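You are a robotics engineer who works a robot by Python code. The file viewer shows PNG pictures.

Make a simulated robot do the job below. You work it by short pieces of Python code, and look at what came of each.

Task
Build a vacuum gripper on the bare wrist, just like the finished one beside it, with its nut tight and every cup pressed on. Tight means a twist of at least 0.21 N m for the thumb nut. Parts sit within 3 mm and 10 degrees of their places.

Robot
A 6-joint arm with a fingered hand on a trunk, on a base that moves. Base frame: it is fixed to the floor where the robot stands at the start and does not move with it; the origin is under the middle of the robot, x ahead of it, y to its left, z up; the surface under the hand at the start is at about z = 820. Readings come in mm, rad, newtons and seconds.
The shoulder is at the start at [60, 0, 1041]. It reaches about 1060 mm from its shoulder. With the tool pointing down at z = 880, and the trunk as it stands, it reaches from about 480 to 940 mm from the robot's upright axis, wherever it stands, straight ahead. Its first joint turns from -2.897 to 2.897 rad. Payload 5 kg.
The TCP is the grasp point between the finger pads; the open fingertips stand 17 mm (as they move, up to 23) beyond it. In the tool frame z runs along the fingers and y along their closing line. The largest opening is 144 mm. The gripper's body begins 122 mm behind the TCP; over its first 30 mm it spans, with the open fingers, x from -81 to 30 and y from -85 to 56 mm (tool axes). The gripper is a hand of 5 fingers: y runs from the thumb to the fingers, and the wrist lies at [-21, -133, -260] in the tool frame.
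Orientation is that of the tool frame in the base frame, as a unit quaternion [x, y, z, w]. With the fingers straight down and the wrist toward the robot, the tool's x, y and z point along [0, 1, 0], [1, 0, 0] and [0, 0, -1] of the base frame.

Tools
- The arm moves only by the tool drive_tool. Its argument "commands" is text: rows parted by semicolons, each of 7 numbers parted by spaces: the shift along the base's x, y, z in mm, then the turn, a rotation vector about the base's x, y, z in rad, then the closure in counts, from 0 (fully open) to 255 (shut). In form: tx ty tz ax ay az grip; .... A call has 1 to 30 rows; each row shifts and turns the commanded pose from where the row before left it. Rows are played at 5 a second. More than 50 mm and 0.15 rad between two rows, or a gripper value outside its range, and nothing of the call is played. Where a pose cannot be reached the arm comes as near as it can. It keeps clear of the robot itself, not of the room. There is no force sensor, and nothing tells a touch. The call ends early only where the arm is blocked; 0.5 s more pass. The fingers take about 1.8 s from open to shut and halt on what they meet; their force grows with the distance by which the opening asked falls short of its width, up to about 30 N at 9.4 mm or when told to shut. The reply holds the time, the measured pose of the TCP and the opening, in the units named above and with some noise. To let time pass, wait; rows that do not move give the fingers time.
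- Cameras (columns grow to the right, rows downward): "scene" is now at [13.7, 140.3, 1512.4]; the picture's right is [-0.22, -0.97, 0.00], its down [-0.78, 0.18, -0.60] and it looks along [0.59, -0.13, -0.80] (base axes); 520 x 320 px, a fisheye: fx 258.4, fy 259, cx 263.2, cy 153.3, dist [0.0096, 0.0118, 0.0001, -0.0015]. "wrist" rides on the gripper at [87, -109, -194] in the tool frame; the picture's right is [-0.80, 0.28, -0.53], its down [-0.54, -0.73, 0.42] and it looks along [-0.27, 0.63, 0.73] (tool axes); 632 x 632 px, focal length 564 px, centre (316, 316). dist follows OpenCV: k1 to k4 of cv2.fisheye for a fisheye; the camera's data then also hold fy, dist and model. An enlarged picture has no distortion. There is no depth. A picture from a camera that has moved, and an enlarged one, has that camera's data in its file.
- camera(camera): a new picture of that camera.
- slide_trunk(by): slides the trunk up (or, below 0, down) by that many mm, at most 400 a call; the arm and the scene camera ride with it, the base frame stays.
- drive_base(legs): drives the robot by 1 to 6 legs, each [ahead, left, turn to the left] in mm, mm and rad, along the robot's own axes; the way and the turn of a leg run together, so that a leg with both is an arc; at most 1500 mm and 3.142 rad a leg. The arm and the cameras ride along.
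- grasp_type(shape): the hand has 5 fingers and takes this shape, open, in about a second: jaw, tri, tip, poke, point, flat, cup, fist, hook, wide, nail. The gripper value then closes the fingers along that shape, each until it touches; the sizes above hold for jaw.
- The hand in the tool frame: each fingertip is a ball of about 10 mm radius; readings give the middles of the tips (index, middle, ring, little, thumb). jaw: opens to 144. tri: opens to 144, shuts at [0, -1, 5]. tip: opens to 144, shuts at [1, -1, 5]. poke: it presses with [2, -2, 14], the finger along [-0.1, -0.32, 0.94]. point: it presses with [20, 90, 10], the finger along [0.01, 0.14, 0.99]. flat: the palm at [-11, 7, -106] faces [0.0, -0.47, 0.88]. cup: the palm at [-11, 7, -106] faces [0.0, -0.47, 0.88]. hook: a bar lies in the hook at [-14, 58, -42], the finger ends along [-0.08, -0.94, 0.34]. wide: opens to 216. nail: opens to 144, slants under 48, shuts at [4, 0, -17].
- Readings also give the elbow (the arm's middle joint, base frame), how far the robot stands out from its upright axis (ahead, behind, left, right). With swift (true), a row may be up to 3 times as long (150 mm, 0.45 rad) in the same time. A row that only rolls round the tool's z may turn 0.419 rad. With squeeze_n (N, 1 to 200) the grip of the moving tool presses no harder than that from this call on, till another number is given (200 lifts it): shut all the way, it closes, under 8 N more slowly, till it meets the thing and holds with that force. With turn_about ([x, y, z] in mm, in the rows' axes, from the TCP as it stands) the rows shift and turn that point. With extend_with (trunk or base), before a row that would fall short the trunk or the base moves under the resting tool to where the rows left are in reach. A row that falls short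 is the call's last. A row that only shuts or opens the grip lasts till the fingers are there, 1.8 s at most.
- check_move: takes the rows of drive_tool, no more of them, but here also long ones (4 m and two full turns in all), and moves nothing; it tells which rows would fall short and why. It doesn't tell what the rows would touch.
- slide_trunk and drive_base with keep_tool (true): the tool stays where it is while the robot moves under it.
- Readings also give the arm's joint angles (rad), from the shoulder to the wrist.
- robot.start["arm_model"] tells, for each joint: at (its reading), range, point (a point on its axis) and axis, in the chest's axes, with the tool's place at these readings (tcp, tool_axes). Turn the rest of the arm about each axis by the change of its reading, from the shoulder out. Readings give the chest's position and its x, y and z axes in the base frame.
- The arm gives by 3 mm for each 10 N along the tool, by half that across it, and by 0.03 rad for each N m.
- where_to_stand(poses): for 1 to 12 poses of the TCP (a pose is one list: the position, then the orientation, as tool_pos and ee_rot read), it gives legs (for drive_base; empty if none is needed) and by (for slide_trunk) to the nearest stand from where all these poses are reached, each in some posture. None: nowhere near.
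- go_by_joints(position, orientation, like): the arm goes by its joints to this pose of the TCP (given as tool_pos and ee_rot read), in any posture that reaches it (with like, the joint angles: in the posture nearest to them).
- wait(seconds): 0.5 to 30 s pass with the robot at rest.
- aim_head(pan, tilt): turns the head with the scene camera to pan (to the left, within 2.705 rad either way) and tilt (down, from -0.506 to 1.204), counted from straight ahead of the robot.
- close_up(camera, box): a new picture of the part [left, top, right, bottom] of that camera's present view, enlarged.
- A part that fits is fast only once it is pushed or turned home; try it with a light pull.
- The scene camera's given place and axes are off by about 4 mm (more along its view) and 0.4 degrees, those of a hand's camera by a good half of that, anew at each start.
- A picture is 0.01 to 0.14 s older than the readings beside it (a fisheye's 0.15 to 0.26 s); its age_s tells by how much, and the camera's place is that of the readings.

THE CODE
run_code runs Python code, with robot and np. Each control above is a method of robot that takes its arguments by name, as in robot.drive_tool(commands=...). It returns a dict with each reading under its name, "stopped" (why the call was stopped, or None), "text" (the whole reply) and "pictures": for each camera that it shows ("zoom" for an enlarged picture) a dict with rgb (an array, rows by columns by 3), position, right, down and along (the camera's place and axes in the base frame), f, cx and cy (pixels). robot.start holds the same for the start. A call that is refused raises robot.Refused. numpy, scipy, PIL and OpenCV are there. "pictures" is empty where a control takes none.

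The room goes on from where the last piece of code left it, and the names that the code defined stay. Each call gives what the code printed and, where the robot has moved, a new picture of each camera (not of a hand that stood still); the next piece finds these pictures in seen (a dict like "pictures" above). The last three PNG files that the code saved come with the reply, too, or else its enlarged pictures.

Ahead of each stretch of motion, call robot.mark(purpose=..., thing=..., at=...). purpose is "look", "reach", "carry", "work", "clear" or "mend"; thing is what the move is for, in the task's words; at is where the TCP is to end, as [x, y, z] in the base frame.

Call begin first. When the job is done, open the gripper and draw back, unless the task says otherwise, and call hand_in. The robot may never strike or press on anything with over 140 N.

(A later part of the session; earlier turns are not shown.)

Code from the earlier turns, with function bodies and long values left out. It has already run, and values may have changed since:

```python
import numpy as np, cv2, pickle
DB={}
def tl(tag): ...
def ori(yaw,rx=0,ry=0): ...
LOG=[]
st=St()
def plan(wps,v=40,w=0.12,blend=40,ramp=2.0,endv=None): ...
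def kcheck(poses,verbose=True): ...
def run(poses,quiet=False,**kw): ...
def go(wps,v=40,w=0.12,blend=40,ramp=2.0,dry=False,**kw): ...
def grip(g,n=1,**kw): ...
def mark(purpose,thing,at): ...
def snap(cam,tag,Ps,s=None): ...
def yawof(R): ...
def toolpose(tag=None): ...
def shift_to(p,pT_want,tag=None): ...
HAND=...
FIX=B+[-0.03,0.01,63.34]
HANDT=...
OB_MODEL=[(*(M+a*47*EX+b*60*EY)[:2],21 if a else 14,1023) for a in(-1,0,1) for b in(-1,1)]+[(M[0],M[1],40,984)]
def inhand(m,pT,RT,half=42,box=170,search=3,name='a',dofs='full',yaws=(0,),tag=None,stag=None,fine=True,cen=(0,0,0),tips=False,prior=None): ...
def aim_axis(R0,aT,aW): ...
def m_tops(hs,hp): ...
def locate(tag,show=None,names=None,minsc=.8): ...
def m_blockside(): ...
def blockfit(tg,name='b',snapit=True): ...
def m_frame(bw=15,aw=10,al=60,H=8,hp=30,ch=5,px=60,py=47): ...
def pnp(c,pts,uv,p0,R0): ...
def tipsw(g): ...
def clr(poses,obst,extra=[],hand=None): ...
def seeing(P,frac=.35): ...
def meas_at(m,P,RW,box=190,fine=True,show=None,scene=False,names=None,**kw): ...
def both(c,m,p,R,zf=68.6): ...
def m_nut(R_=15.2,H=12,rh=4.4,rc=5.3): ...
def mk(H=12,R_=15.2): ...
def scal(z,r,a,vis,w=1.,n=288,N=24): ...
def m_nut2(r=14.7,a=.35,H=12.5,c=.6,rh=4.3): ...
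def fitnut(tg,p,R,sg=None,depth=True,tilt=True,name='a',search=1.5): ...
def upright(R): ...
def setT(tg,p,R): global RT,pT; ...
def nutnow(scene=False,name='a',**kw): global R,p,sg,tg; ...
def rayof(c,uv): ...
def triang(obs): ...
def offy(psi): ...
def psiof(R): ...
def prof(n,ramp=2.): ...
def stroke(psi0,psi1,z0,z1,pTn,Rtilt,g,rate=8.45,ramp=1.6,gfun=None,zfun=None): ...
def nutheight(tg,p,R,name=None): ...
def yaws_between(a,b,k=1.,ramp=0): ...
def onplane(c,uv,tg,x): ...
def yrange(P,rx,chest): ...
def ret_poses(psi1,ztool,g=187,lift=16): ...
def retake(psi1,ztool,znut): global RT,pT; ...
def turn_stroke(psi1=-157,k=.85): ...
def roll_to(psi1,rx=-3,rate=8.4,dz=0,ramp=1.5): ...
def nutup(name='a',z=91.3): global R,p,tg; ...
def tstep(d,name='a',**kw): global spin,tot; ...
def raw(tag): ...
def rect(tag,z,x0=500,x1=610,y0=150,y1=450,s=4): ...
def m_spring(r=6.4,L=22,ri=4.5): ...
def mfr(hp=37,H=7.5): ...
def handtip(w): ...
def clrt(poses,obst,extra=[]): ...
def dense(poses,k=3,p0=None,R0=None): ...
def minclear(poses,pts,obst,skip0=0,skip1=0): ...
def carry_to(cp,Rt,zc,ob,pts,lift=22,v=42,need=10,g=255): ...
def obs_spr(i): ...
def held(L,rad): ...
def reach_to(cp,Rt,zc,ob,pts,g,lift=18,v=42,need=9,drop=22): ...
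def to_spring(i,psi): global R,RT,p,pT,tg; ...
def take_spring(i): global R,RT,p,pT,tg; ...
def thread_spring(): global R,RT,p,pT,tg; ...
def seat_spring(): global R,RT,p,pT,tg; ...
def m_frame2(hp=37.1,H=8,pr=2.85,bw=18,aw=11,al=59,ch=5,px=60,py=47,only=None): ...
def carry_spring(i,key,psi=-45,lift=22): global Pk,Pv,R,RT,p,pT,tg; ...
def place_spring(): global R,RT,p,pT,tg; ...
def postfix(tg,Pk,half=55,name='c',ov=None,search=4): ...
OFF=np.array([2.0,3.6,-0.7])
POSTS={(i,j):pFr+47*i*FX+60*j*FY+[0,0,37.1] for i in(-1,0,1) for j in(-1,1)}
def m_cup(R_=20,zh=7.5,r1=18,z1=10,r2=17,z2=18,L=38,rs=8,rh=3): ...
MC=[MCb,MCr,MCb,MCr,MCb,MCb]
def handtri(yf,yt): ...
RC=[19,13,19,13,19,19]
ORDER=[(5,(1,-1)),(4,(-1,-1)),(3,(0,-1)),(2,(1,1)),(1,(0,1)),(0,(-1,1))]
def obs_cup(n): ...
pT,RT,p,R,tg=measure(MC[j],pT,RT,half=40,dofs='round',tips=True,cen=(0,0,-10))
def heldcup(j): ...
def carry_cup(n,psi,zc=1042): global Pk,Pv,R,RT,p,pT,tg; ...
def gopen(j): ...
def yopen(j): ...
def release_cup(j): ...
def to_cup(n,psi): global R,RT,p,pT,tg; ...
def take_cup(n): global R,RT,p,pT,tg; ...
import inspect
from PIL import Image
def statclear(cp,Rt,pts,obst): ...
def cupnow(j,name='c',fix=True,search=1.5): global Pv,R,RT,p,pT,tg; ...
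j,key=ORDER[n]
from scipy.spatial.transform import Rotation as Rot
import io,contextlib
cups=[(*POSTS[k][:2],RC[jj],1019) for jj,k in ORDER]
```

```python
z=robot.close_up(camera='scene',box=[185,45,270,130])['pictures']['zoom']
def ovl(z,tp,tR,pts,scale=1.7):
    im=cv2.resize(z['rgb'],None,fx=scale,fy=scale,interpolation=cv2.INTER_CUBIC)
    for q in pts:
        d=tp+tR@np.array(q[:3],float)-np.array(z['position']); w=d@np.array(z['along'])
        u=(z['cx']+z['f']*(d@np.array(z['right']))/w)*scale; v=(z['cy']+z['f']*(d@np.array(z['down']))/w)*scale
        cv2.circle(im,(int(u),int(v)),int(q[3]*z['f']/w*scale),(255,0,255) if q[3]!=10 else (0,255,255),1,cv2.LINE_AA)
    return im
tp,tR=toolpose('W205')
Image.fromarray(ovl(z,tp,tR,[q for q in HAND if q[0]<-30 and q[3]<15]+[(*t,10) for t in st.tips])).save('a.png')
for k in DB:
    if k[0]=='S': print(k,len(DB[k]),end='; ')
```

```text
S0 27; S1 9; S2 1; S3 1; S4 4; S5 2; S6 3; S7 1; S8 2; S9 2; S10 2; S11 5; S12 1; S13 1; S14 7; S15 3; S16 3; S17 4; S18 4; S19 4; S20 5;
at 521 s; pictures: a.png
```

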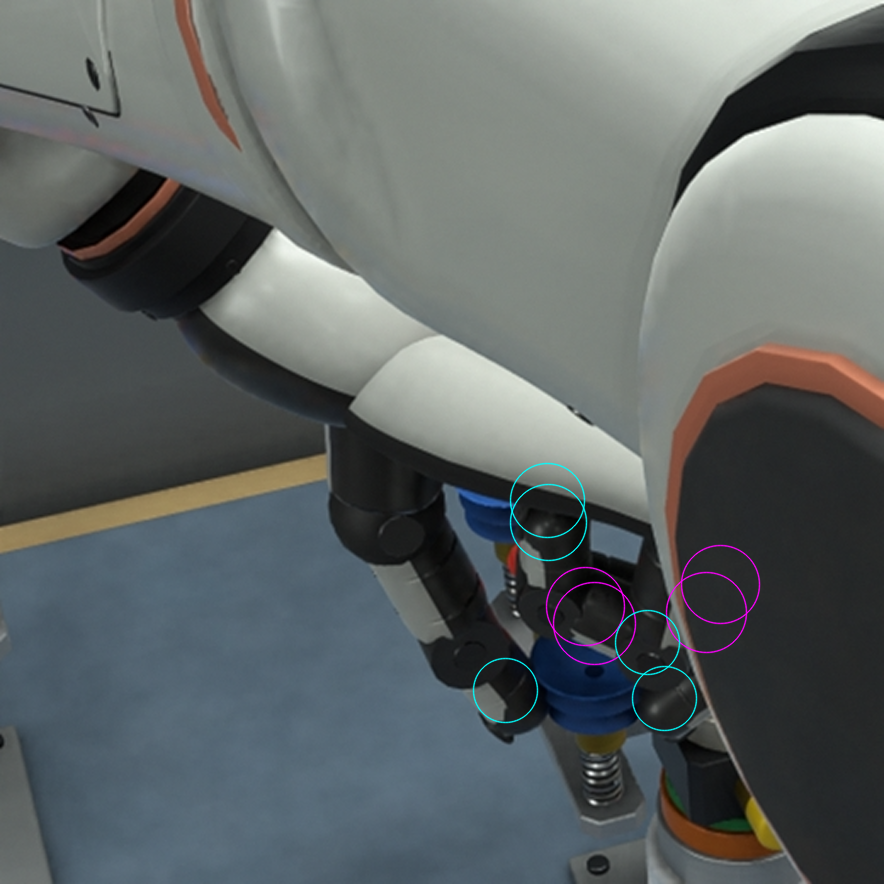

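```python
def onplane(z,u,v,tp,tR,x,scale=1.7):
    d=np.array(z['along'])+np.array(z['right'])*(u/scale-z['cx'])/z['f']+np.array(z['down'])*(v/scale-z['cy'])/z['f']
    o=tR.T@(np.array(z['position'])-tp); d=tR.T@d; s=(x-o[0])/d[0]; return o+s*d
for nm,(u,v) in dict(PIPcap=(654,660),DIPcap=(563,612),tip=(548,515),PIPbottom=(655,682)).items():
    print(nm,[np.round(onplane(z,u,v,tp,tR,x),1).tolist() for x in(-52,-58,-66)])
print(st.tips.tolist())
z2=robot.close_up(camera='scene',box=[226,84,258,120])['pictures']['zoom']
Image.fromarray(np.clip((cv2.resize(z2['rgb'],None,fx=1.7,fy=1.7,interpolation=cv2.INTER_CUBIC)/255.)**.6*255,0,255).astype('uint8')).save('b.png')
```

```text
PIPcap [[-52.0, 15.6, -46.0], [-58.0, 14.8, -51.4], [-66.0, 13.8, -58.7]]
DIPcap [[-52.0, -7.7, -68.1], [-58.0, -8.1, -73.3], [-66.0, -8.8, -80.2]]
tip [[-52.0, -8.4, -100.6], [-58.0, -8.8, -105.5], [-66.0, -9.4, -111.9]]
PIPbottom [[-52.0, 15.3, -37.9], [-58.0, 14.6, -43.4], [-66.0, 13.6, -50.9]]
[[13.2, 22.0, 5.8], [-12.5, 22.8, 5.9], [-35.0, -6.6, -91.7], [-51.4, -8.3, -97.8], [0.5, -23.9, 4.4]]
at 521 s; pictures: b.png
```

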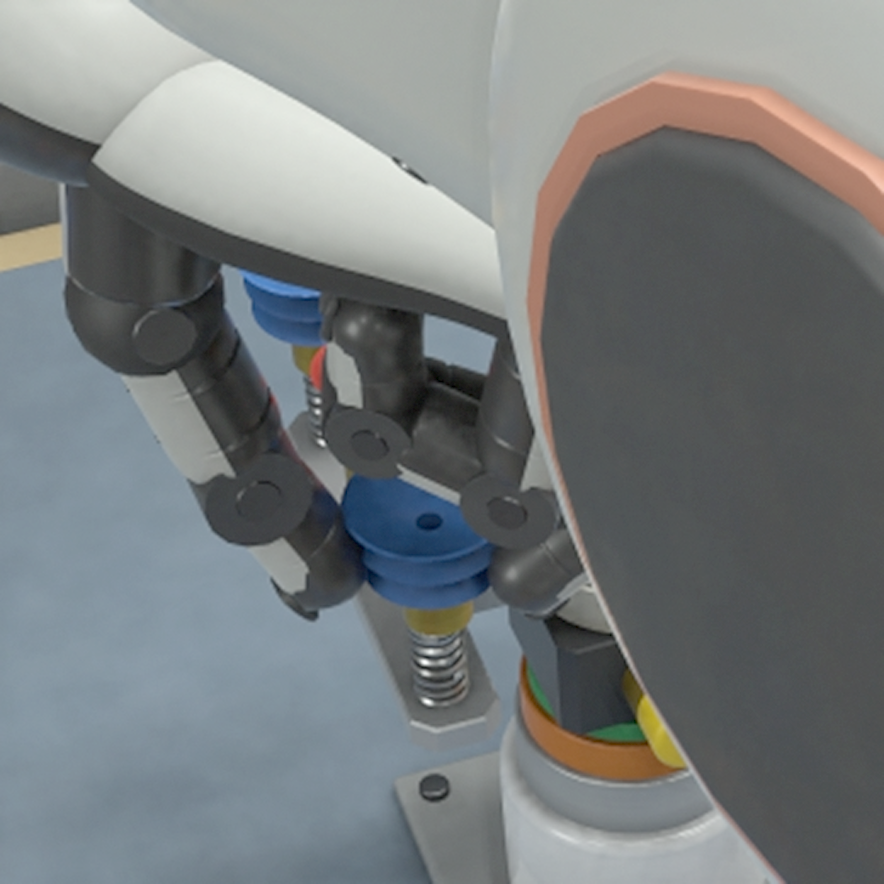

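```python
def seg(A,B,r1,r2,k=4): return [(*(np.array(A,float)*(1-u)+np.array(B,float)*u),r1+(r2-r1)*u) for u in np.linspace(0,1,k)]
FOLD=seg((-53,14,-55),(-52,-8,-76),10,9.5)+seg((-53,14,-55),(-57,20,-100),10,11)+seg((-36,19,-43),(-36,-7,-66),11,10)+seg((-36,19,-43),(-37,32,-95),11,12)
def ht2(yf,yt): return [q for q in handtri(yf,yt) if not(q[0]<-30 and q[3]<15)]+FOLD
cups=[(*POSTS[k][:2],RC[jj],1018.2) for jj,k in ORDER]
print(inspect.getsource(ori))
NT=np.array([0,1.5,-.3])
for rx,ry in((-3,0),(-3,3),(-3,-3)):
    print(rx,ry)
    for psi in (30,25,20,15,10,5,0,-5):
        Rt=ori(psi,rx,ry); cp=FIX+[0,0,90.7]-Rt@NT+OFF
        print('  ',psi,'open',statclear(cp,Rt,ht2(28,30),cups),'shut',statclear(cp,Rt,ht2(20,22),cups),'fold',statclear(cp,Rt,FOLD,cups))
```

```text
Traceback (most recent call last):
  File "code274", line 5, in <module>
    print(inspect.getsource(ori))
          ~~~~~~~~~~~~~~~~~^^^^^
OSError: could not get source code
at 521 s; pictures: none, as the robot has not moved
```

```python
print(ori(0,-3,0),ori(0,0,3))
NT=np.array([0,1.5,-.3])
for rx,ry in((-3,0),(-3,3),(-3,-3)):
    print(rx,ry)
    for psi in (30,25,20,15,10,5,0,-5):
        Rt=ori(psi,rx,ry); cp=FIX+[0,0,90.7]-Rt@NT+OFF
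        print('  ',psi,'open',statclear(cp,Rt,ht2(28,30),cups),'shut',statclear(cp,Rt,ht2(20,22),cups),'fold',statclear(cp,Rt,FOLD,cups))
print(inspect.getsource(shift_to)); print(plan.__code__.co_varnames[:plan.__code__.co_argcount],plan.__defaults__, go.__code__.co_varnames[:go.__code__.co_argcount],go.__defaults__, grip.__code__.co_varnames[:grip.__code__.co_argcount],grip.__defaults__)
```

```text
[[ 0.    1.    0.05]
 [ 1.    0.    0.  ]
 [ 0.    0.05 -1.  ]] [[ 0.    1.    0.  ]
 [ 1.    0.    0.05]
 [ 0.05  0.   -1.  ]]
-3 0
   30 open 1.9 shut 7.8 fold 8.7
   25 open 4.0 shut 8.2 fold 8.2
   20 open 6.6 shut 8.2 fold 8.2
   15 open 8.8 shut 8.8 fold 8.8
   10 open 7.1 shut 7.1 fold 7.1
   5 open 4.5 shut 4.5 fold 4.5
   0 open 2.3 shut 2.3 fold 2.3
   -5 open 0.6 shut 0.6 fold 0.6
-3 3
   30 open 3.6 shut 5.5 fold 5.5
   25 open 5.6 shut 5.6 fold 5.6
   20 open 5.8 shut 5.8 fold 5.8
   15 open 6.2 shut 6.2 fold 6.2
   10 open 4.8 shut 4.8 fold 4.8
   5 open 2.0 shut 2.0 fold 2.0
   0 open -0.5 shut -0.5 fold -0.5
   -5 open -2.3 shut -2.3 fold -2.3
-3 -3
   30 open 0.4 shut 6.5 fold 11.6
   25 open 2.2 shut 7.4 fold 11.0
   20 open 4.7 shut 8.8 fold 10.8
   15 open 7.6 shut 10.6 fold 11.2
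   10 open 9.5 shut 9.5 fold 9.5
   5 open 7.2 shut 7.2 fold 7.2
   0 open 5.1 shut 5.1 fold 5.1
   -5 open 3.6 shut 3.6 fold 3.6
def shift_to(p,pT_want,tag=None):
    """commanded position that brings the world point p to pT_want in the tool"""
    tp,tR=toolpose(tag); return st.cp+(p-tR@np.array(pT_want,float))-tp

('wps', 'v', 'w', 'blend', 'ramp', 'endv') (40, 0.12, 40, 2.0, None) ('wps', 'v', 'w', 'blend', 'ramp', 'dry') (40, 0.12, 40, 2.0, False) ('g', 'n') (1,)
at 521 s; pictures: none, as the robot has not moved
```

```python
Rn=ori(17,-3,-2); cpn=FIX+[0,0,90.7]-Rn@NT+OFF; hov=cpn+[0,0,18]
p0=st.cp.copy(); zc=1050
wps=[(np.r_[p0[:2],zc-2],None,165),(np.r_[(p0[:2]+hov[:2])/2,zc+3],ori(-37,-2,-1),187),(np.r_[hov[:2],zc],Rn,187),(hov,Rn,187)]
poses=plan(wps,v=[20,40,40,15],w=.13,blend=[10,30,8],ramp=1.5)
poses=[(a,b,165 if k<3 else 187) for k,(a,b,_) in enumerate(poses)]
D=dense(poses); cl=[statclear(a,b,ht2(36,37) if k<len(D)*.3 else ht2(29,31),cups+OB_MODEL) for k,(a,b,_) in enumerate(D)]
print(len(poses),cl[::max(1,len(cl)//40)],min(cl)); print(kcheck(poses))
for a,b,g_ in poses: print(np.round(a,1).tolist(),round(psiof(b)),g_)
```

```text
22 [6.3, 6.3, 6.3, 6.6, 8.7, 11.6, 14.0, 16.7, 19.0, 18.4, 17.4, 16.8, 16.3, 15.3, 14.9, 14.7, 14.1, 14.1, 14.1, 14.2, 14.6, 14.8, 14.8, 15.0, 15.1, 15.2, 15.3, 15.4, 15.4, 15.4, 15.4, 15.4, 15.4, 15.4, 15.4, 15.6, 15.9, 17.3, 17.9, 18.6, 21.2, 22.1, 23.1, 26.2, 27.1, 28.1, 30.4, 30.8, 31.2, 30.0, 30.4, 29.4, 27.5, 26.7, 24.0, 21.9, 20.3, 18.2, 16.6, 14.7, 13.3, 11.6, 10.7, 10.5, 10.5, 10.4] 6.3
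rows 22 min joint margin 0.52 max dq 0.31 unreached 0 end q [ 0.05 -0.02  0.    2.05  0.29  0.56 -0.83]
True
[561.2, 88.9, 1020.3] -90 165
[561.2, 88.9, 1037.7] -90 165
[562.8, 87.1, 1048.3] -87 165
[566.4, 83.4, 1049.0] -80 187
[570.0, 79.6, 1049.6] -73 187
[573.5, 75.8, 1050.3] -65 187
[577.1, 72.0, 1050.9] -58 187
[580.7, 68.3, 1051.4] -51 187
[584.2, 64.5, 1051.8] -44 187
[587.8, 60.8, 1052.0] -37 187
[591.3, 57.0, 1052.1] -30 187
[594.8, 53.3, 1052.0] -23 187
[598.3, 49.6, 1051.8] -16 187
[601.9, 45.9, 1051.4] -9 187
[605.4, 42.2, 1051.0] -2 187
[608.9, 38.4, 1050.6] 6 187
[612.4, 34.7, 1050.2] 13 187
[614.5, 32.5, 1044.4] 17 187
[614.6, 32.4, 1030.3] 17 187
[614.6, 32.4, 1016.0] 17 187
[614.6, 32.4, 1002.9] 17 187
[614.6, 32.4, 998.1] 17 187
at 521 s; pictures: none, as the robot has not moved
```

```python
release_cup(j)
mark('mend','thumb nut',cpn-OFF); r=run(poses)
nutup(z=90.7,name='a'); tp,tR=toolpose(tg); print('nut in tool',tR.T@(FIX+[0,0,90.7]-tp),psiof(tR))
```

```text
t 522.3 stopped None | pos [ 559.3   85.2 1012. ] err [-1.87 -3.68 -1.9 ] rot err mrad [-1.44 -3.15 -1.97] | w 51.8 g 165
  tips [[11.6, 35.7, 5.6], [-13.3, 36.2, 6.1], [-1.0, -37.4, 3.7]] q [-0.43  0.26  0.    1.66 -1.19  1.88  1.51] chest z 1042.1
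t 527.1 stopped None | pos [610.9  27.5 998.9] err [-3.65 -4.93  0.79] rot err mrad [3.55 3.76 2.27] | w 37.1 g 187
  tips [[12.3, 29.4, 6.5], [-12.9, 29.0, 6.1], [0.4, -31.3, 3.8]] q [ 0.07 -0.03  0.    2.05  0.31  0.57 -0.86] chest z 1042.1
W206 located by ['b_nl', 'b_nr', 'scr_fr'] per [ 0.2  -0.04 -0.29  0.51 -0.93 -1.84] chi2 4.6
W206 nut-FIX [ 0.01  0.13 91.03] axis [0.0, 0.0, 1.0] spin mod 15: 13.7 sc 1.31 in tool [ 1.42  0.68 15.69] spin in tool 11.5
[[12.3, 29.4, 6.5], [-12.9, 29.0, 6.1], [0.4, -31.3, 3.8]]
nut in tool [ 1.31  0.62 16.02] 17.22237002937156
at 527 s; pictures: scene, wrist, a.png
```

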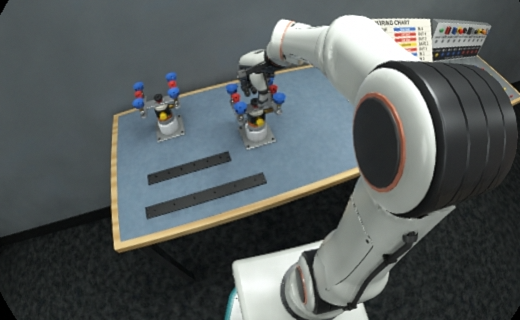

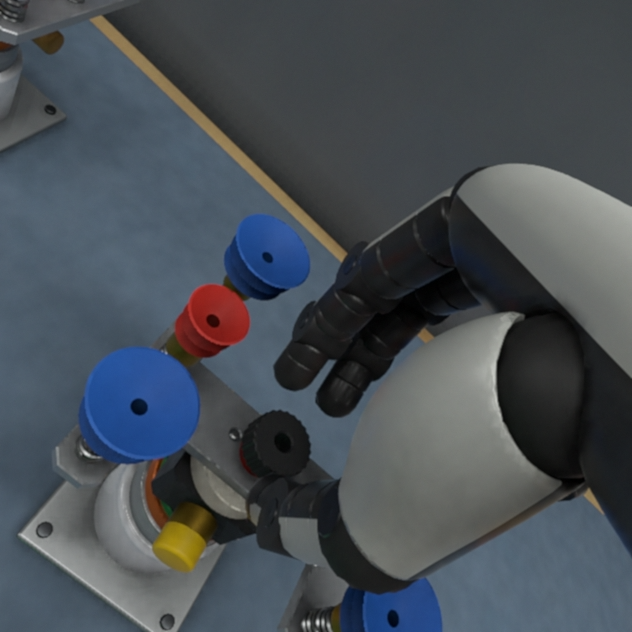

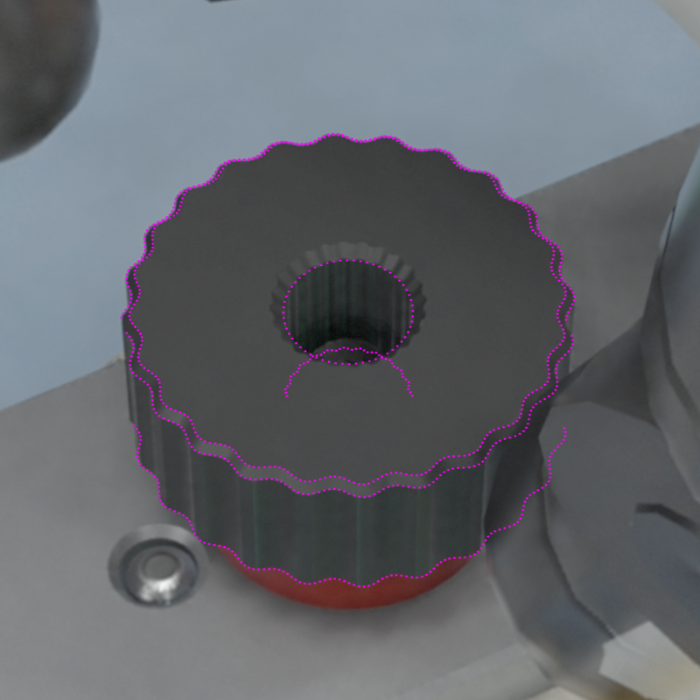

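```python
z=robot.close_up(camera='scene',box=[220,55,300,135])['pictures']['zoom']
Image.fromarray(ovl(z,tp,tR,[FOLD[0],FOLD[8]]+[(*t,10) for t in st.tips])).save('b.png')
cp=shift_to(FIX+[0,0,90.7],[0.2,1.3,-.5],tg); print(cp-st.cp)
print([statclear(tp+OFF+(cp-st.cp),Rot.from_euler('z',-d,degrees=True).as_matrix()@tR,ht2(29,31),cups) for d in (0,5,10,15)])
```

```text
[ -0.03   0.56 -16.56]
[6.7, 9.7, 7.0, 4.6]
at 527 s; pictures: b.png
```

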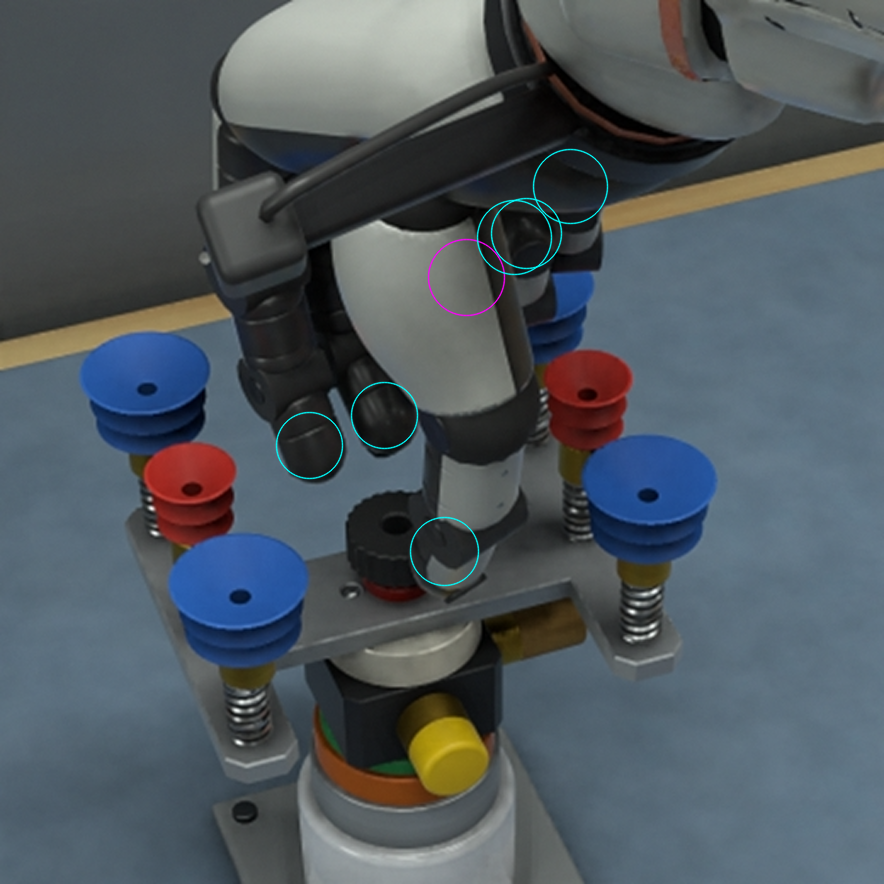

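```python
r=go([(cp,None,187)],v=7,ramp=1.5)
nutup(z=90.7,name=None); tp,tR=toolpose(tg); q_=tR.T@(FIX+[0,0,90.7]-tp); print('nut in tool',q_,psiof(tR))
assert abs(q_[0])<2.5 and abs(q_[1]-1.3)<2.5 and abs(q_[2]+.5)<2.5
r=grip(255,1,squeeze_n=28)
nutup(z=90.7,name='a'); tp,tR=toolpose(tg); print('nut in tool',tR.T@(FIX+[0,0,90.7]-tp),psiof(tR))
```

```text
t 528.2 stopped None | pos [612.2  29.4 980.6] err [-2.32 -3.59 -0.95] rot err mrad [3.55 3.76 2.27] | w 37.1 g 187
  tips [[12.3, 29.4, 6.5], [-12.9, 29.0, 6.1], [0.4, -31.3, 3.8]] q [ 0.06 -0.01  0.    2.07  0.35  0.53 -0.88] chest z 1042.1
W207 located by ['b_nl', 'scr_fr'] per [-1.   -0.01 -0.42 -0.69 -1.21  1.45] chi2 5.9
W207 nut-FIX [ 0.66 -0.21 90.45] axis [0.0, 0.0, 1.0] spin mod 15: 13.7 sc 1.41 in tool [-1.19  1.17  0.12] spin in tool 11.5
[[12.3, 29.4, 6.5], [-12.9, 29.0, 6.1], [0.4, -31.3, 3.8]]
nut in tool [-0.8   0.61 -0.16] 17.20265174407713
t 529.7 stopped None | pos [612.1  29.9 980.8] err [-2.42 -3.09 -0.75] rot err mrad [2.   4.96 0.6 ] | w 21.1 g 255
  tips [[12.9, 16.9, 4.7], [-12.4, 20.4, 4.7], [0.1, -22.2, 3.4]] q [ 0.07 -0.01  0.    2.07  0.35  0.53 -0.88] chest z 1042.0
W208 located by ['b_nl', 'b_nr', 'scr_fr'] per [-0.81 -0.09 -0.65 -0.8  -1.19  1.55] chi2 6.7
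W208 nut-FIX [ 0.57 -0.22 90.57] axis [0.0, 0.0, 1.0] spin mod 15: 13.8 sc 0.97 in tool [-1.19  1.75  0.04] spin in tool 11.5
[[12.9, 16.9, 4.7], [-12.4, 20.4, 4.7], [0.1, -22.2, 3.4]]
nut in tool [-0.81  1.28 -0.13] 17.234089613649132
at 530 s; pictures: scene, wrist, a.png
```

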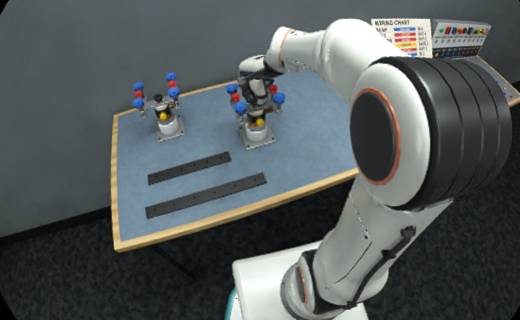

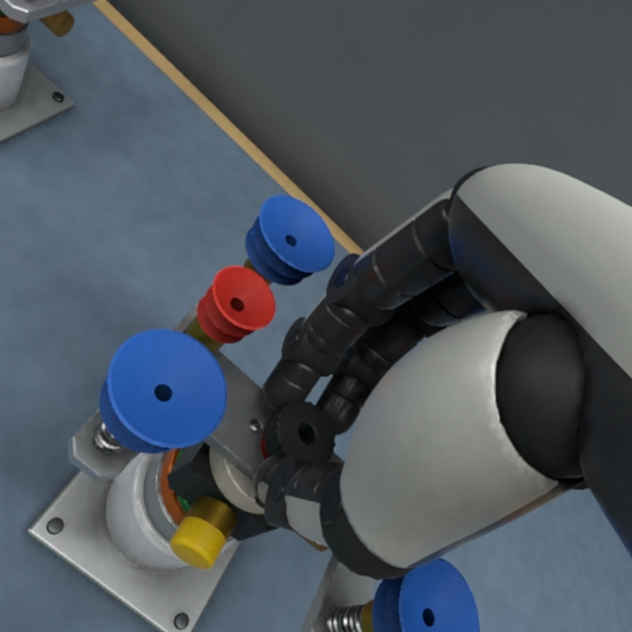

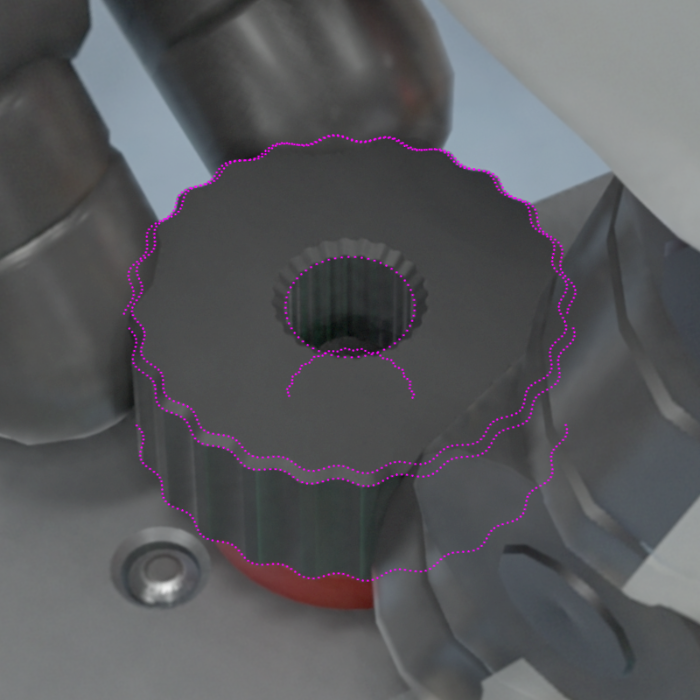

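```python
def twist(d,name='a'):
    a0=psiof(st.cR); p0=st.cp.copy(); R0=st.cR.copy()
    poses=[(p0,Rot.from_euler('z',-d*u,degrees=True).as_matrix()@R0,255) for u in (.4,.8,1.)]
    r=run(poses)
    nutup(z=90.7,name=name); tp,tR=toolpose(tg); print('psi cmd %.2f seen %.2f'%(psiof(st.cR),psiof(tR)),'nut in tool',tR.T@(FIX+[0,0,90.7]-tp))
twist(7)
```

```text
t 530.7 stopped None | pos [611.8  30.3 980.8] err [-2.72 -2.69 -0.75] rot err mrad [4.34 4.67 0.3 ] | w 20.3 g 255
  tips [[13.6, 15.2, 6.1], [-12.4, 20.4, 4.7], [-0.3, -21.9, 3.9]] q [ 0.02 -0.02  0.    2.09  0.16  0.46 -0.55] chest z 1040.3
W209 located by ['b_nl', 'b_nr'] per [ 0.36  0.74 -0.54 -1.69  0.44 -0.42] chi2 4.8
W209 nut-FIX [ 0.23 -0.   90.45] axis [0.0, 0.0, 1.0] spin mod 15: 13.6 sc 0.95 in tool [-1.6   1.54 -0.29] spin in tool 3.3
[[13.6, 15.2, 6.1], [-12.4, 20.4, 4.7], [-0.3, -21.9, 3.9]]
psi cmd 10.10 seen 10.27 nut in tool [-1.56  1.33 -0.55]
at 531 s; pictures: scene, wrist, a.png
```

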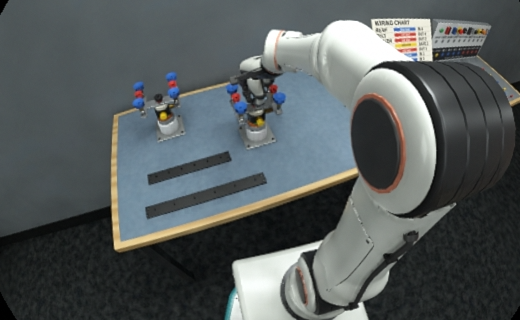

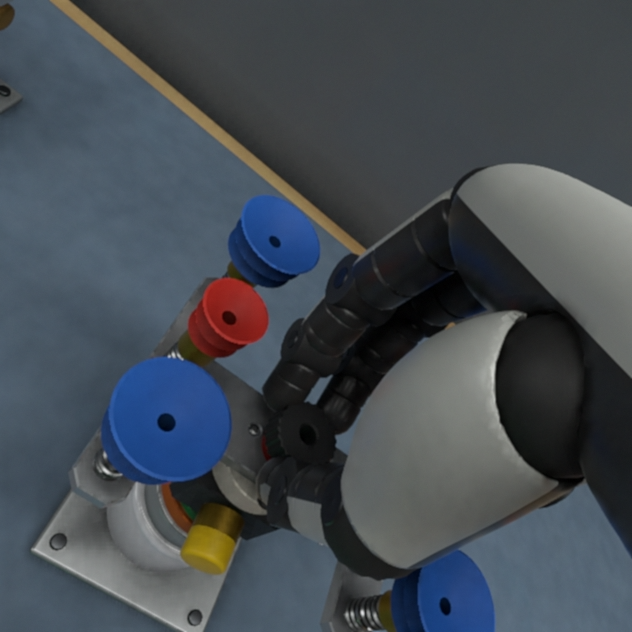

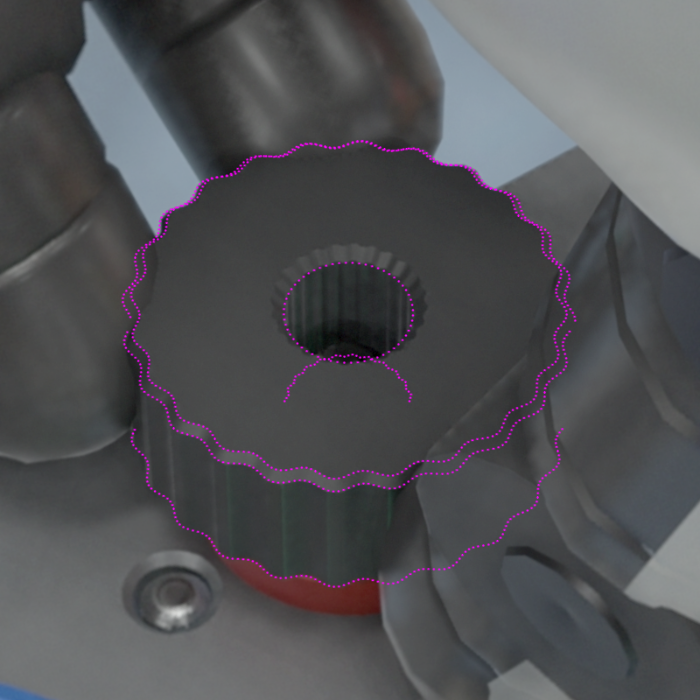

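```python
tp,tR=toolpose(tg)
print([statclear(tp+OFF,Rot.from_euler('z',-d,degrees=True).as_matrix()@tR,ht2(21,22),cups) for d in (0,4,7,10,13,16,20)])
twist(7)
```

```text
[9.9, 7.8, 6.3, 5.0, 3.9, 3.0, 2.0]
t 531.7 stopped None | pos [612.   30.4 980.9] err [-2.52 -2.59 -0.65] rot err mrad [3.51 3.96 7.6 ] | w 19.3 g 255
  tips [[13.6, 15.2, 6.1], [-12.4, 20.4, 4.7], [-1.2, -22.0, 3.5]] q [-0.02 -0.04  0.    2.1  -0.1   0.44 -0.18] chest z 1040.2
W210 located by ['b_nl', 'b_nr'] per [ 0.05  0.68  0.24 -0.69 -0.04 -0.38] chi2 2.2
W210 nut-FIX [ 0.21 -0.1  90.88] axis [0.0, 0.0, 1.0] spin mod 15: 13.4 sc 0.93 in tool [-1.5   1.6  -0.24] spin in tool 9.9
[[13.6, 15.2, 6.1], [-12.4, 20.4, 4.7], [-1.2, -22.0, 3.5]]
psi cmd 3.10 seen 3.50 nut in tool [-1.38  1.39 -0.07]
at 532 s; pictures: scene, wrist, a.png
```

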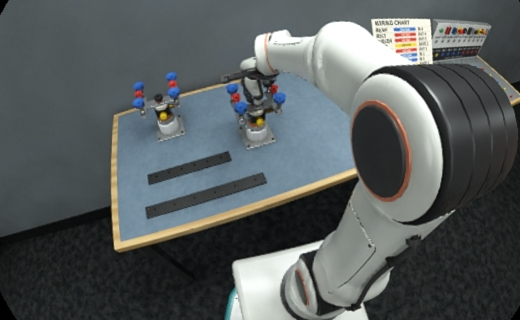

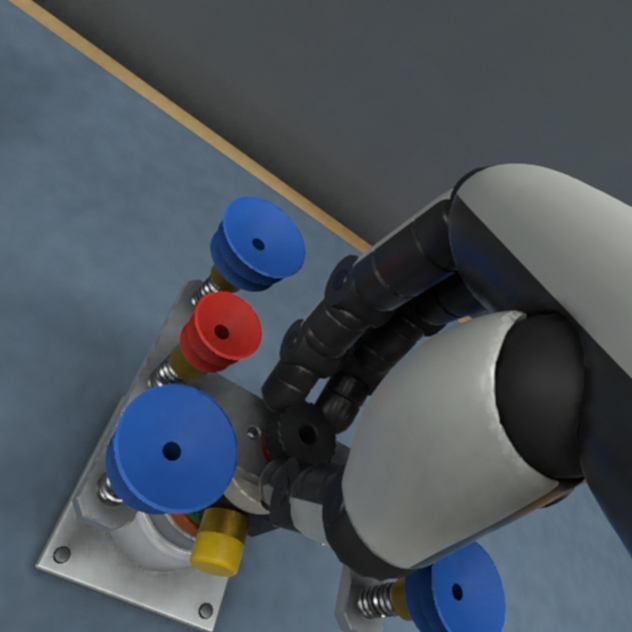

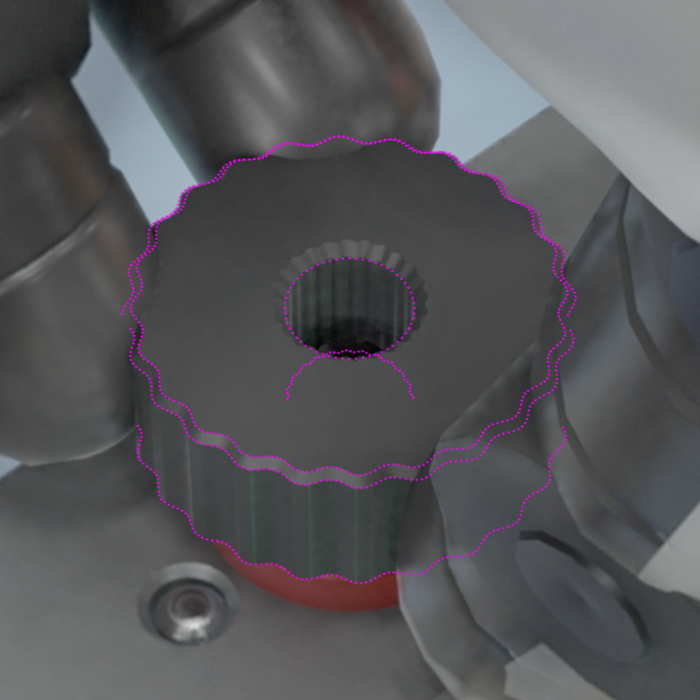

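```python
twist(8)
z=robot.close_up(camera='scene',box=[225,65,295,135])['pictures']['zoom']
Image.fromarray(cv2.resize(z['rgb'],None,fx=1.7,fy=1.7,interpolation=cv2.INTER_CUBIC)).save('b.png')
```

```text
t 532.6 stopped None | pos [612.2  31.5 980.3] err [-2.32 -1.49 -1.25] rot err mrad [ 7.17 -1.69  8.75] | w 19.0 g 255
  tips [[13.0, 14.7, 4.0], [-12.5, 20.1, 4.7], [-2.3, -22.1, 2.9]] q [-0.07 -0.04  0.    2.11 -0.41  0.46  0.26] chest z 1040.2
W211 located by ['b_nl', 'b_nr'] per [-0.27 -0.15 -0.58  0.04 -0.58 -0.29] chi2 2.1
W211 nut-FIX [ 0.45 -0.68 89.99] axis [0.0, 0.0, 1.0] spin mod 15: 12.8 sc 0.94 in tool [-2.92  1.7   0.04] spin in tool 2.1
[[13.0, 14.7, 4.0], [-12.5, 20.1, 4.7], [-2.3, -22.1, 2.9]]
psi cmd -4.90 seen -4.35 nut in tool [-2.3   1.24 -0.72]
at 533 s; pictures: scene, wrist, a.png, b.png
```

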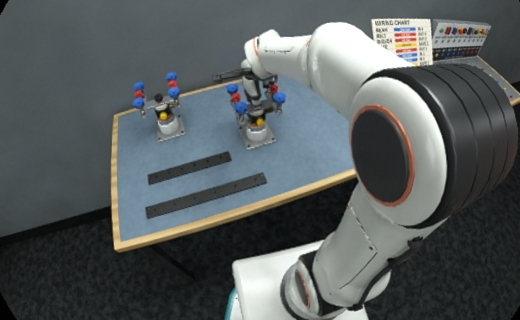

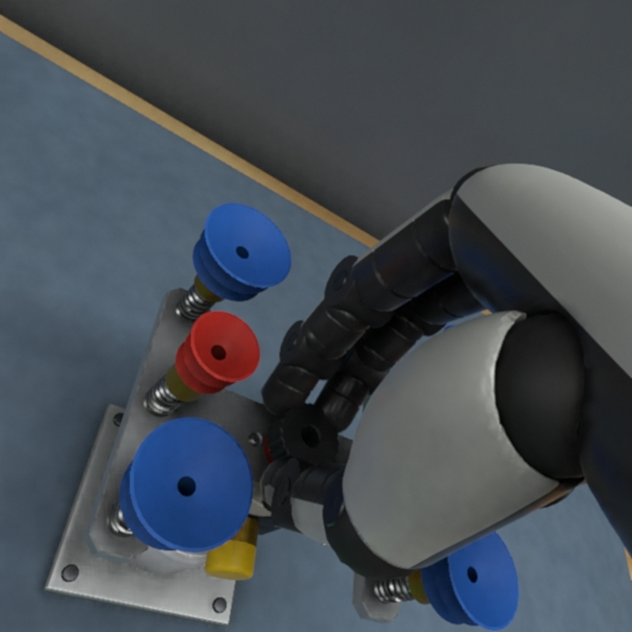

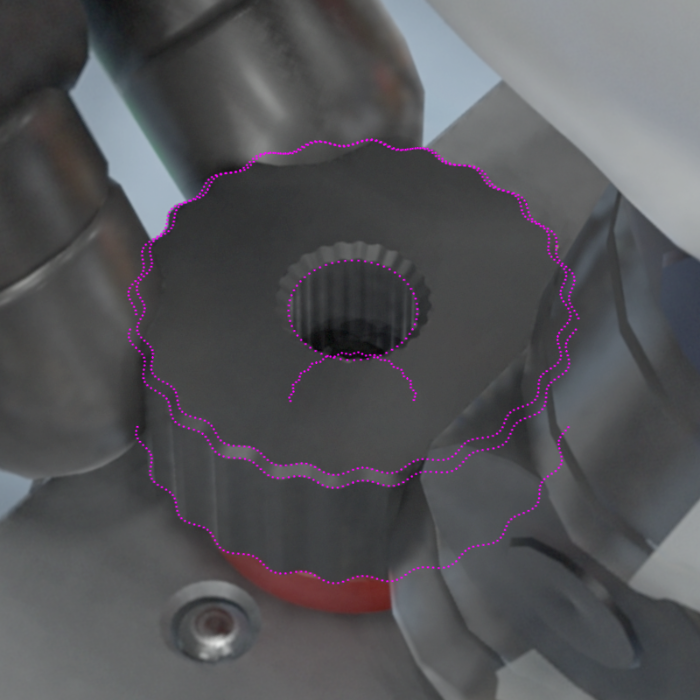

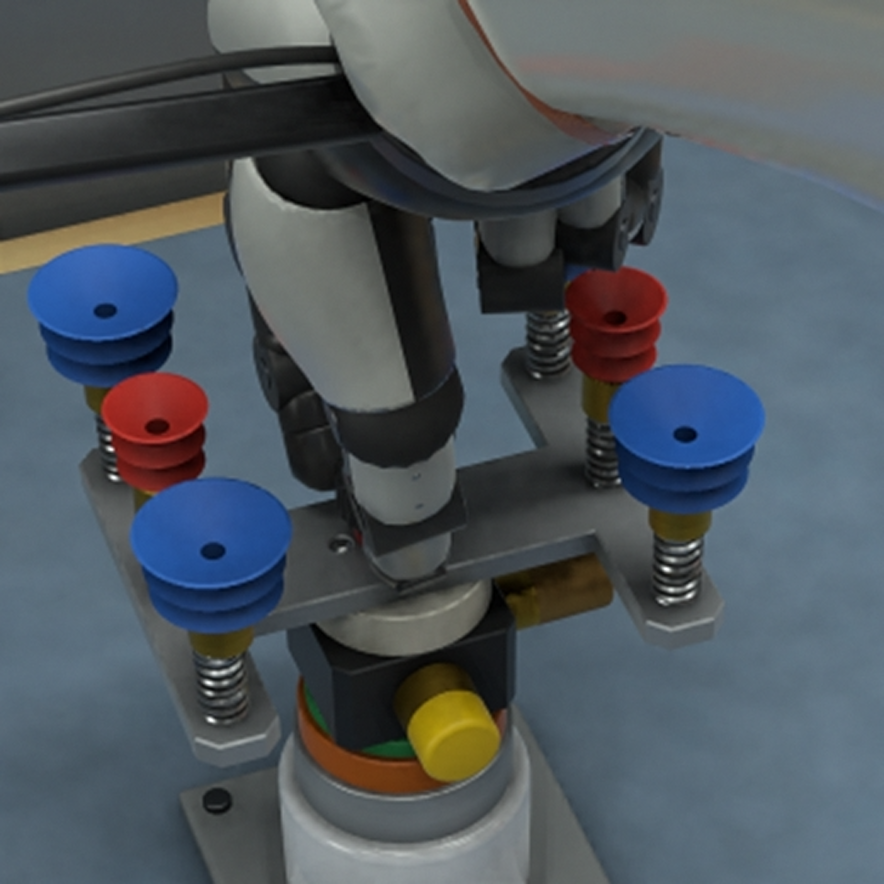

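```python
tp,tR=toolpose(tg)
def ray(z,u,v,tp,tR,scale=1.7):
    d=np.array(z['along'])+np.array(z['right'])*(u/scale-z['cx'])/z['f']+np.array(z['down'])*(v/scale-z['cy'])/z['f']
    return tR.T@(np.array(z['position'])-tp),tR.T@d/np.linalg.norm(d)
def tri2(o1,d1,o2,d2):
    s=np.linalg.lstsq(np.c_[d1,-d2],o2-o1,rcond=None)[0]; a,b=o1+s[0]*d1,o2+s[1]*d2; return (a+b)/2,np.linalg.norm(a-b)
for nm,A,B,uv in(('PIPcap',(-52,15.6,-46.0),(-66,13.8,-58.7),(651,205)),('DIPcap',(-52,-7.7,-68.1),(-66,-8.8,-80.2),(621,245))):
    A=np.array(A);B=np.array(B); print(nm,tri2(A,(B-A)/np.linalg.norm(B-A),*ray(z,*uv,tp,tR)))
Image.fromarray(ovl(z,tp,tR,[q for q in ht2(20,22) if q[2]>-70 and q[3]>9 and q[3]!=10]+[(*t,10) for t in st.tips])).save('b.png')
fing=[q for q in handtri(20,22) if q[0]>-30]
for d in (0,4,7,10,13,16):
    Rt=Rot.from_euler('z',-d,degrees=True).as_matrix()@tR
    print(d,[statclear(tp+OFF,Rt,fing,[c_]) for c_ in cups],[statclear(tp+OFF,Rt,FOLD,[c_]) for c_ in cups[:3]])
```

```text
PIPcap (array([-71.65,  12.67, -63.07]), np.float64(1.4274663367776659))
DIPcap (array([-59.48,  -9.45, -72.54]), np.float64(3.9313684693534197))
0 [9.3, 38.6, 25.4, 19.6, 30.8, 14.7] [16.7, 24.1, 4.1]
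4 [6.0, 41.2, 24.0, 22.2, 31.7, 11.6] [18.6, 21.6, 3.0]
7 [3.6, 42.8, 22.9, 24.2, 30.3, 9.4] [20.2, 19.6, 2.4]
10 [1.4, 44.3, 21.5, 26.3, 28.8, 7.3] [21.8, 17.7, 2.0]
13 [-0.6, 43.7, 20.0, 28.3, 27.2, 5.4] [23.5, 16.0, 1.9]
16 [-2.4, 42.4, 18.4, 30.2, 25.4, 3.6] [25.3, 14.5, 2.0]
at 533 s; pictures: b.png
```

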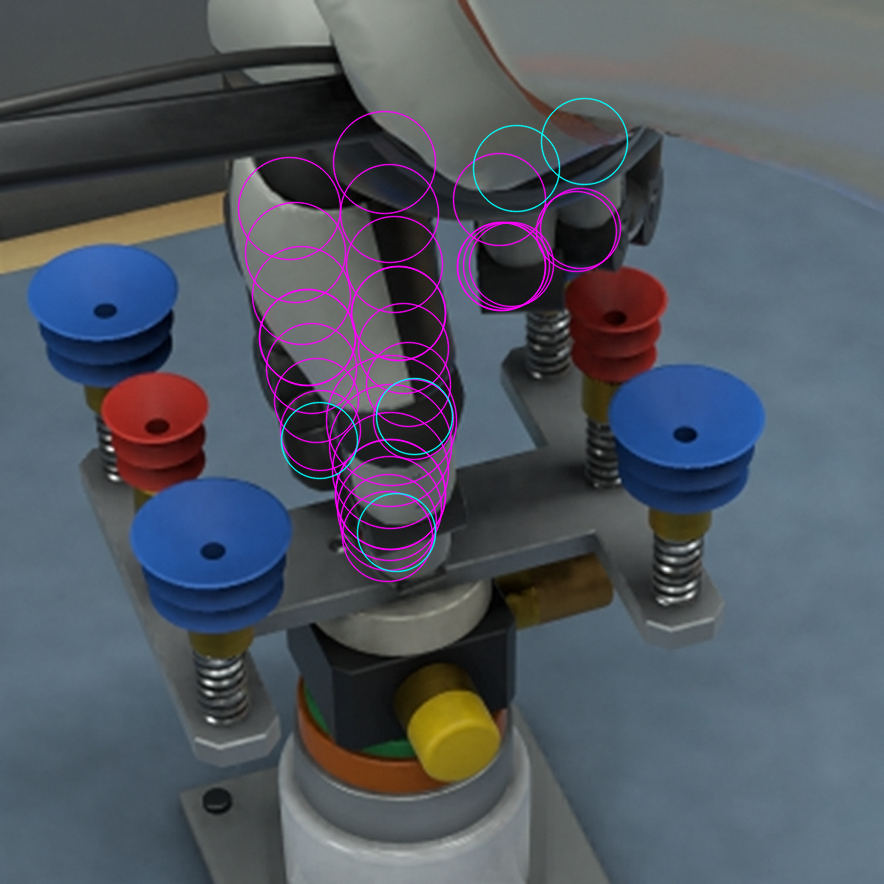

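```python
p0=st.cp.copy(); R0=st.cR.copy()
r=run([(p0,Rot.from_euler('z',-7*u,degrees=True).as_matrix()@R0,255) for u in (.4,.8,1.)],squeeze_n=200)
nutup(z=90.7,name='a'); tp,tR=toolpose(tg); print('psi cmd %.2f seen %.2f'%(psiof(st.cR),psiof(tR)),'nut in tool',tR.T@(FIX+[0,0,90.7]-tp))
```

```text
t 533.5 stopped None | pos [612.3  31.8 980.4] err [-2.22 -1.19 -1.15] rot err mrad [ 6.97 -1.38 23.03] | w 18.8 g 255
  tips [[13.0, 14.7, 4.0], [-12.1, 21.6, 4.9], [-3.1, -20.8, 2.9]] q [-0.11 -0.03  0.    2.1  -0.63  0.52  0.54] chest z 1040.3
W212 located by ['b_fl', 'b_nl', 'b_nr'] per [-0.8   0.04  0.33 -0.12 -1.26  0.6 ] chi2 4.0
W212 nut-FIX [ 0.25 -0.53 90.66] axis [0.0, 0.0, 1.0] spin mod 15: 12.3 sc 0.88 in tool [-3.09  1.92  0.02] spin in tool 7.9
[[13.0, 14.7, 4.0], [-12.1, 21.6, 4.9], [-3.1, -20.8, 2.9]]
psi cmd -11.90 seen -10.64 nut in tool [-2.62  1.58 -0.05]
at 533 s; pictures: scene, wrist, a.png
```

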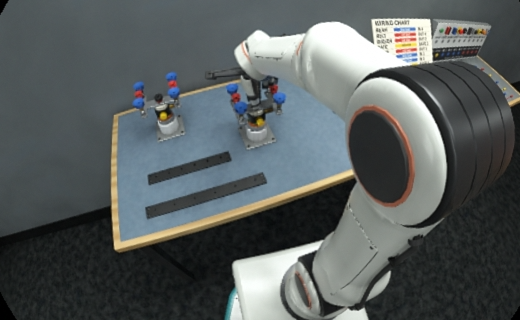

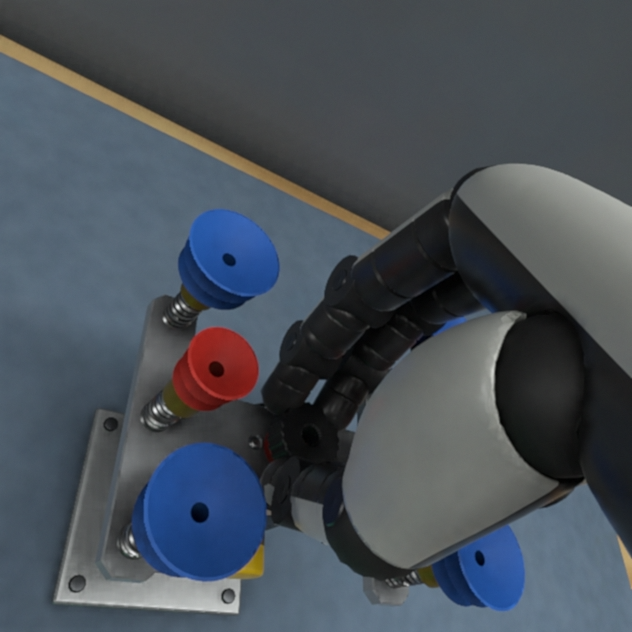

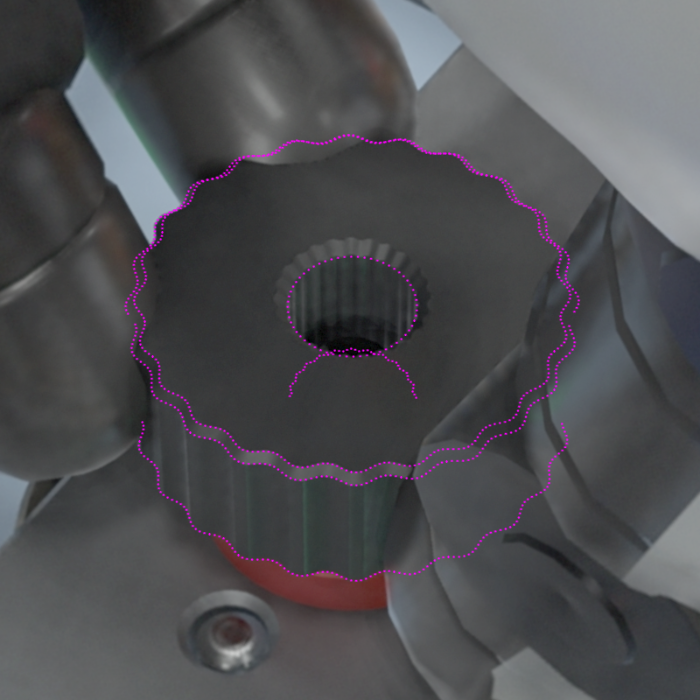

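```python
z=robot.close_up(camera='scene',box=[235,68,290,123])['pictures']['zoom']
Image.fromarray(np.clip((cv2.resize(z['rgb'],None,fx=1.7,fy=1.7,interpolation=cv2.INTER_CUBIC)/255.)**.7*255,0,255).astype('uint8')).save('b.png')
zw=robot.close_up(camera='wrist',box=[370,240,520,390])['pictures']['zoom']
Image.fromarray(np.clip((zw['rgb']/255.)**.55*255,0,255).astype('uint8')).save('c.png')
print([statclear(tp+OFF,tR,fing,[c_]) for c_ in cups],[statclear(tp+OFF,tR,FOLD,[c_]) for c_ in cups[:3]])
for t_ in ('W208','W209','W210','W211','W212'):
    a,b=toolpose(t_); out=[]
    for jj,k in ORDER[3:]:
        P1=POSTS[k]+[0,0,21]
        if t_==tg: snap('wrist',tg,[P1])
        with contextlib.redirect_stdout(io.StringIO()):
            o_=inhand(MC[jj],b.T@(P1-a),b.T,tag=t_,half=40,dofs='pos',cen=(0,0,-10),search=3,name=None)
        out.append(np.round(o_[2]-P1,1).tolist())
    print(t_,out)
```

```text
[4.7, 42.9, 23.6, 23.3, 30.2, 9.7] [20.1, 20.7, 3.3]
Traceback (most recent call last):
  File "code285", line 12, in <module>
    o_=inhand(MC[jj],b.T@(P1-a),b.T,tag=t_,half=40,dofs='pos',cen=(0,0,-10),search=3,name=None)
  File "code75", line 10, in inhand
    p,R,sh,sc=fitm(cs,m,P,tR@RT,D,search=search,yaws=yaws,prior=prior)
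              ~~~~^^^^^^^^^^^^^^^^^^^^^^^^^^^^^^^^^^^^^^^^^^^^^^^^^^^^
  File "code215", line 3, in m
    def m(o): return cat([base]+cyl_sil(o,[0,0,0],rs,-L+.6,-L+12,w=1.5))
                                ~~~~~~~^^^^^^^^^^^^^^^^^^^^^^^^^^^^^^^^
  File "code43", line 12, in cyl_sil
    return [seg(c+r*(a*v+s*np.sqrt(1-a*a)*n)+ax*z0,c+r*(a*v+s*np.sqrt(1-a*a)*n)+ax*z1,w=w) for s in(1,-1)]
            ~~~^^^^^^^^^^^^^^^^^^^^^^^^^^^^^^^^^^^^^^^^^^^^^^^^^^^^^^^^^^^^^^^^^^^^^^^^^^^
TypeError: seg() got an unexpected keyword argument 'w'
at 533 s; pictures: b.png, c.png
```

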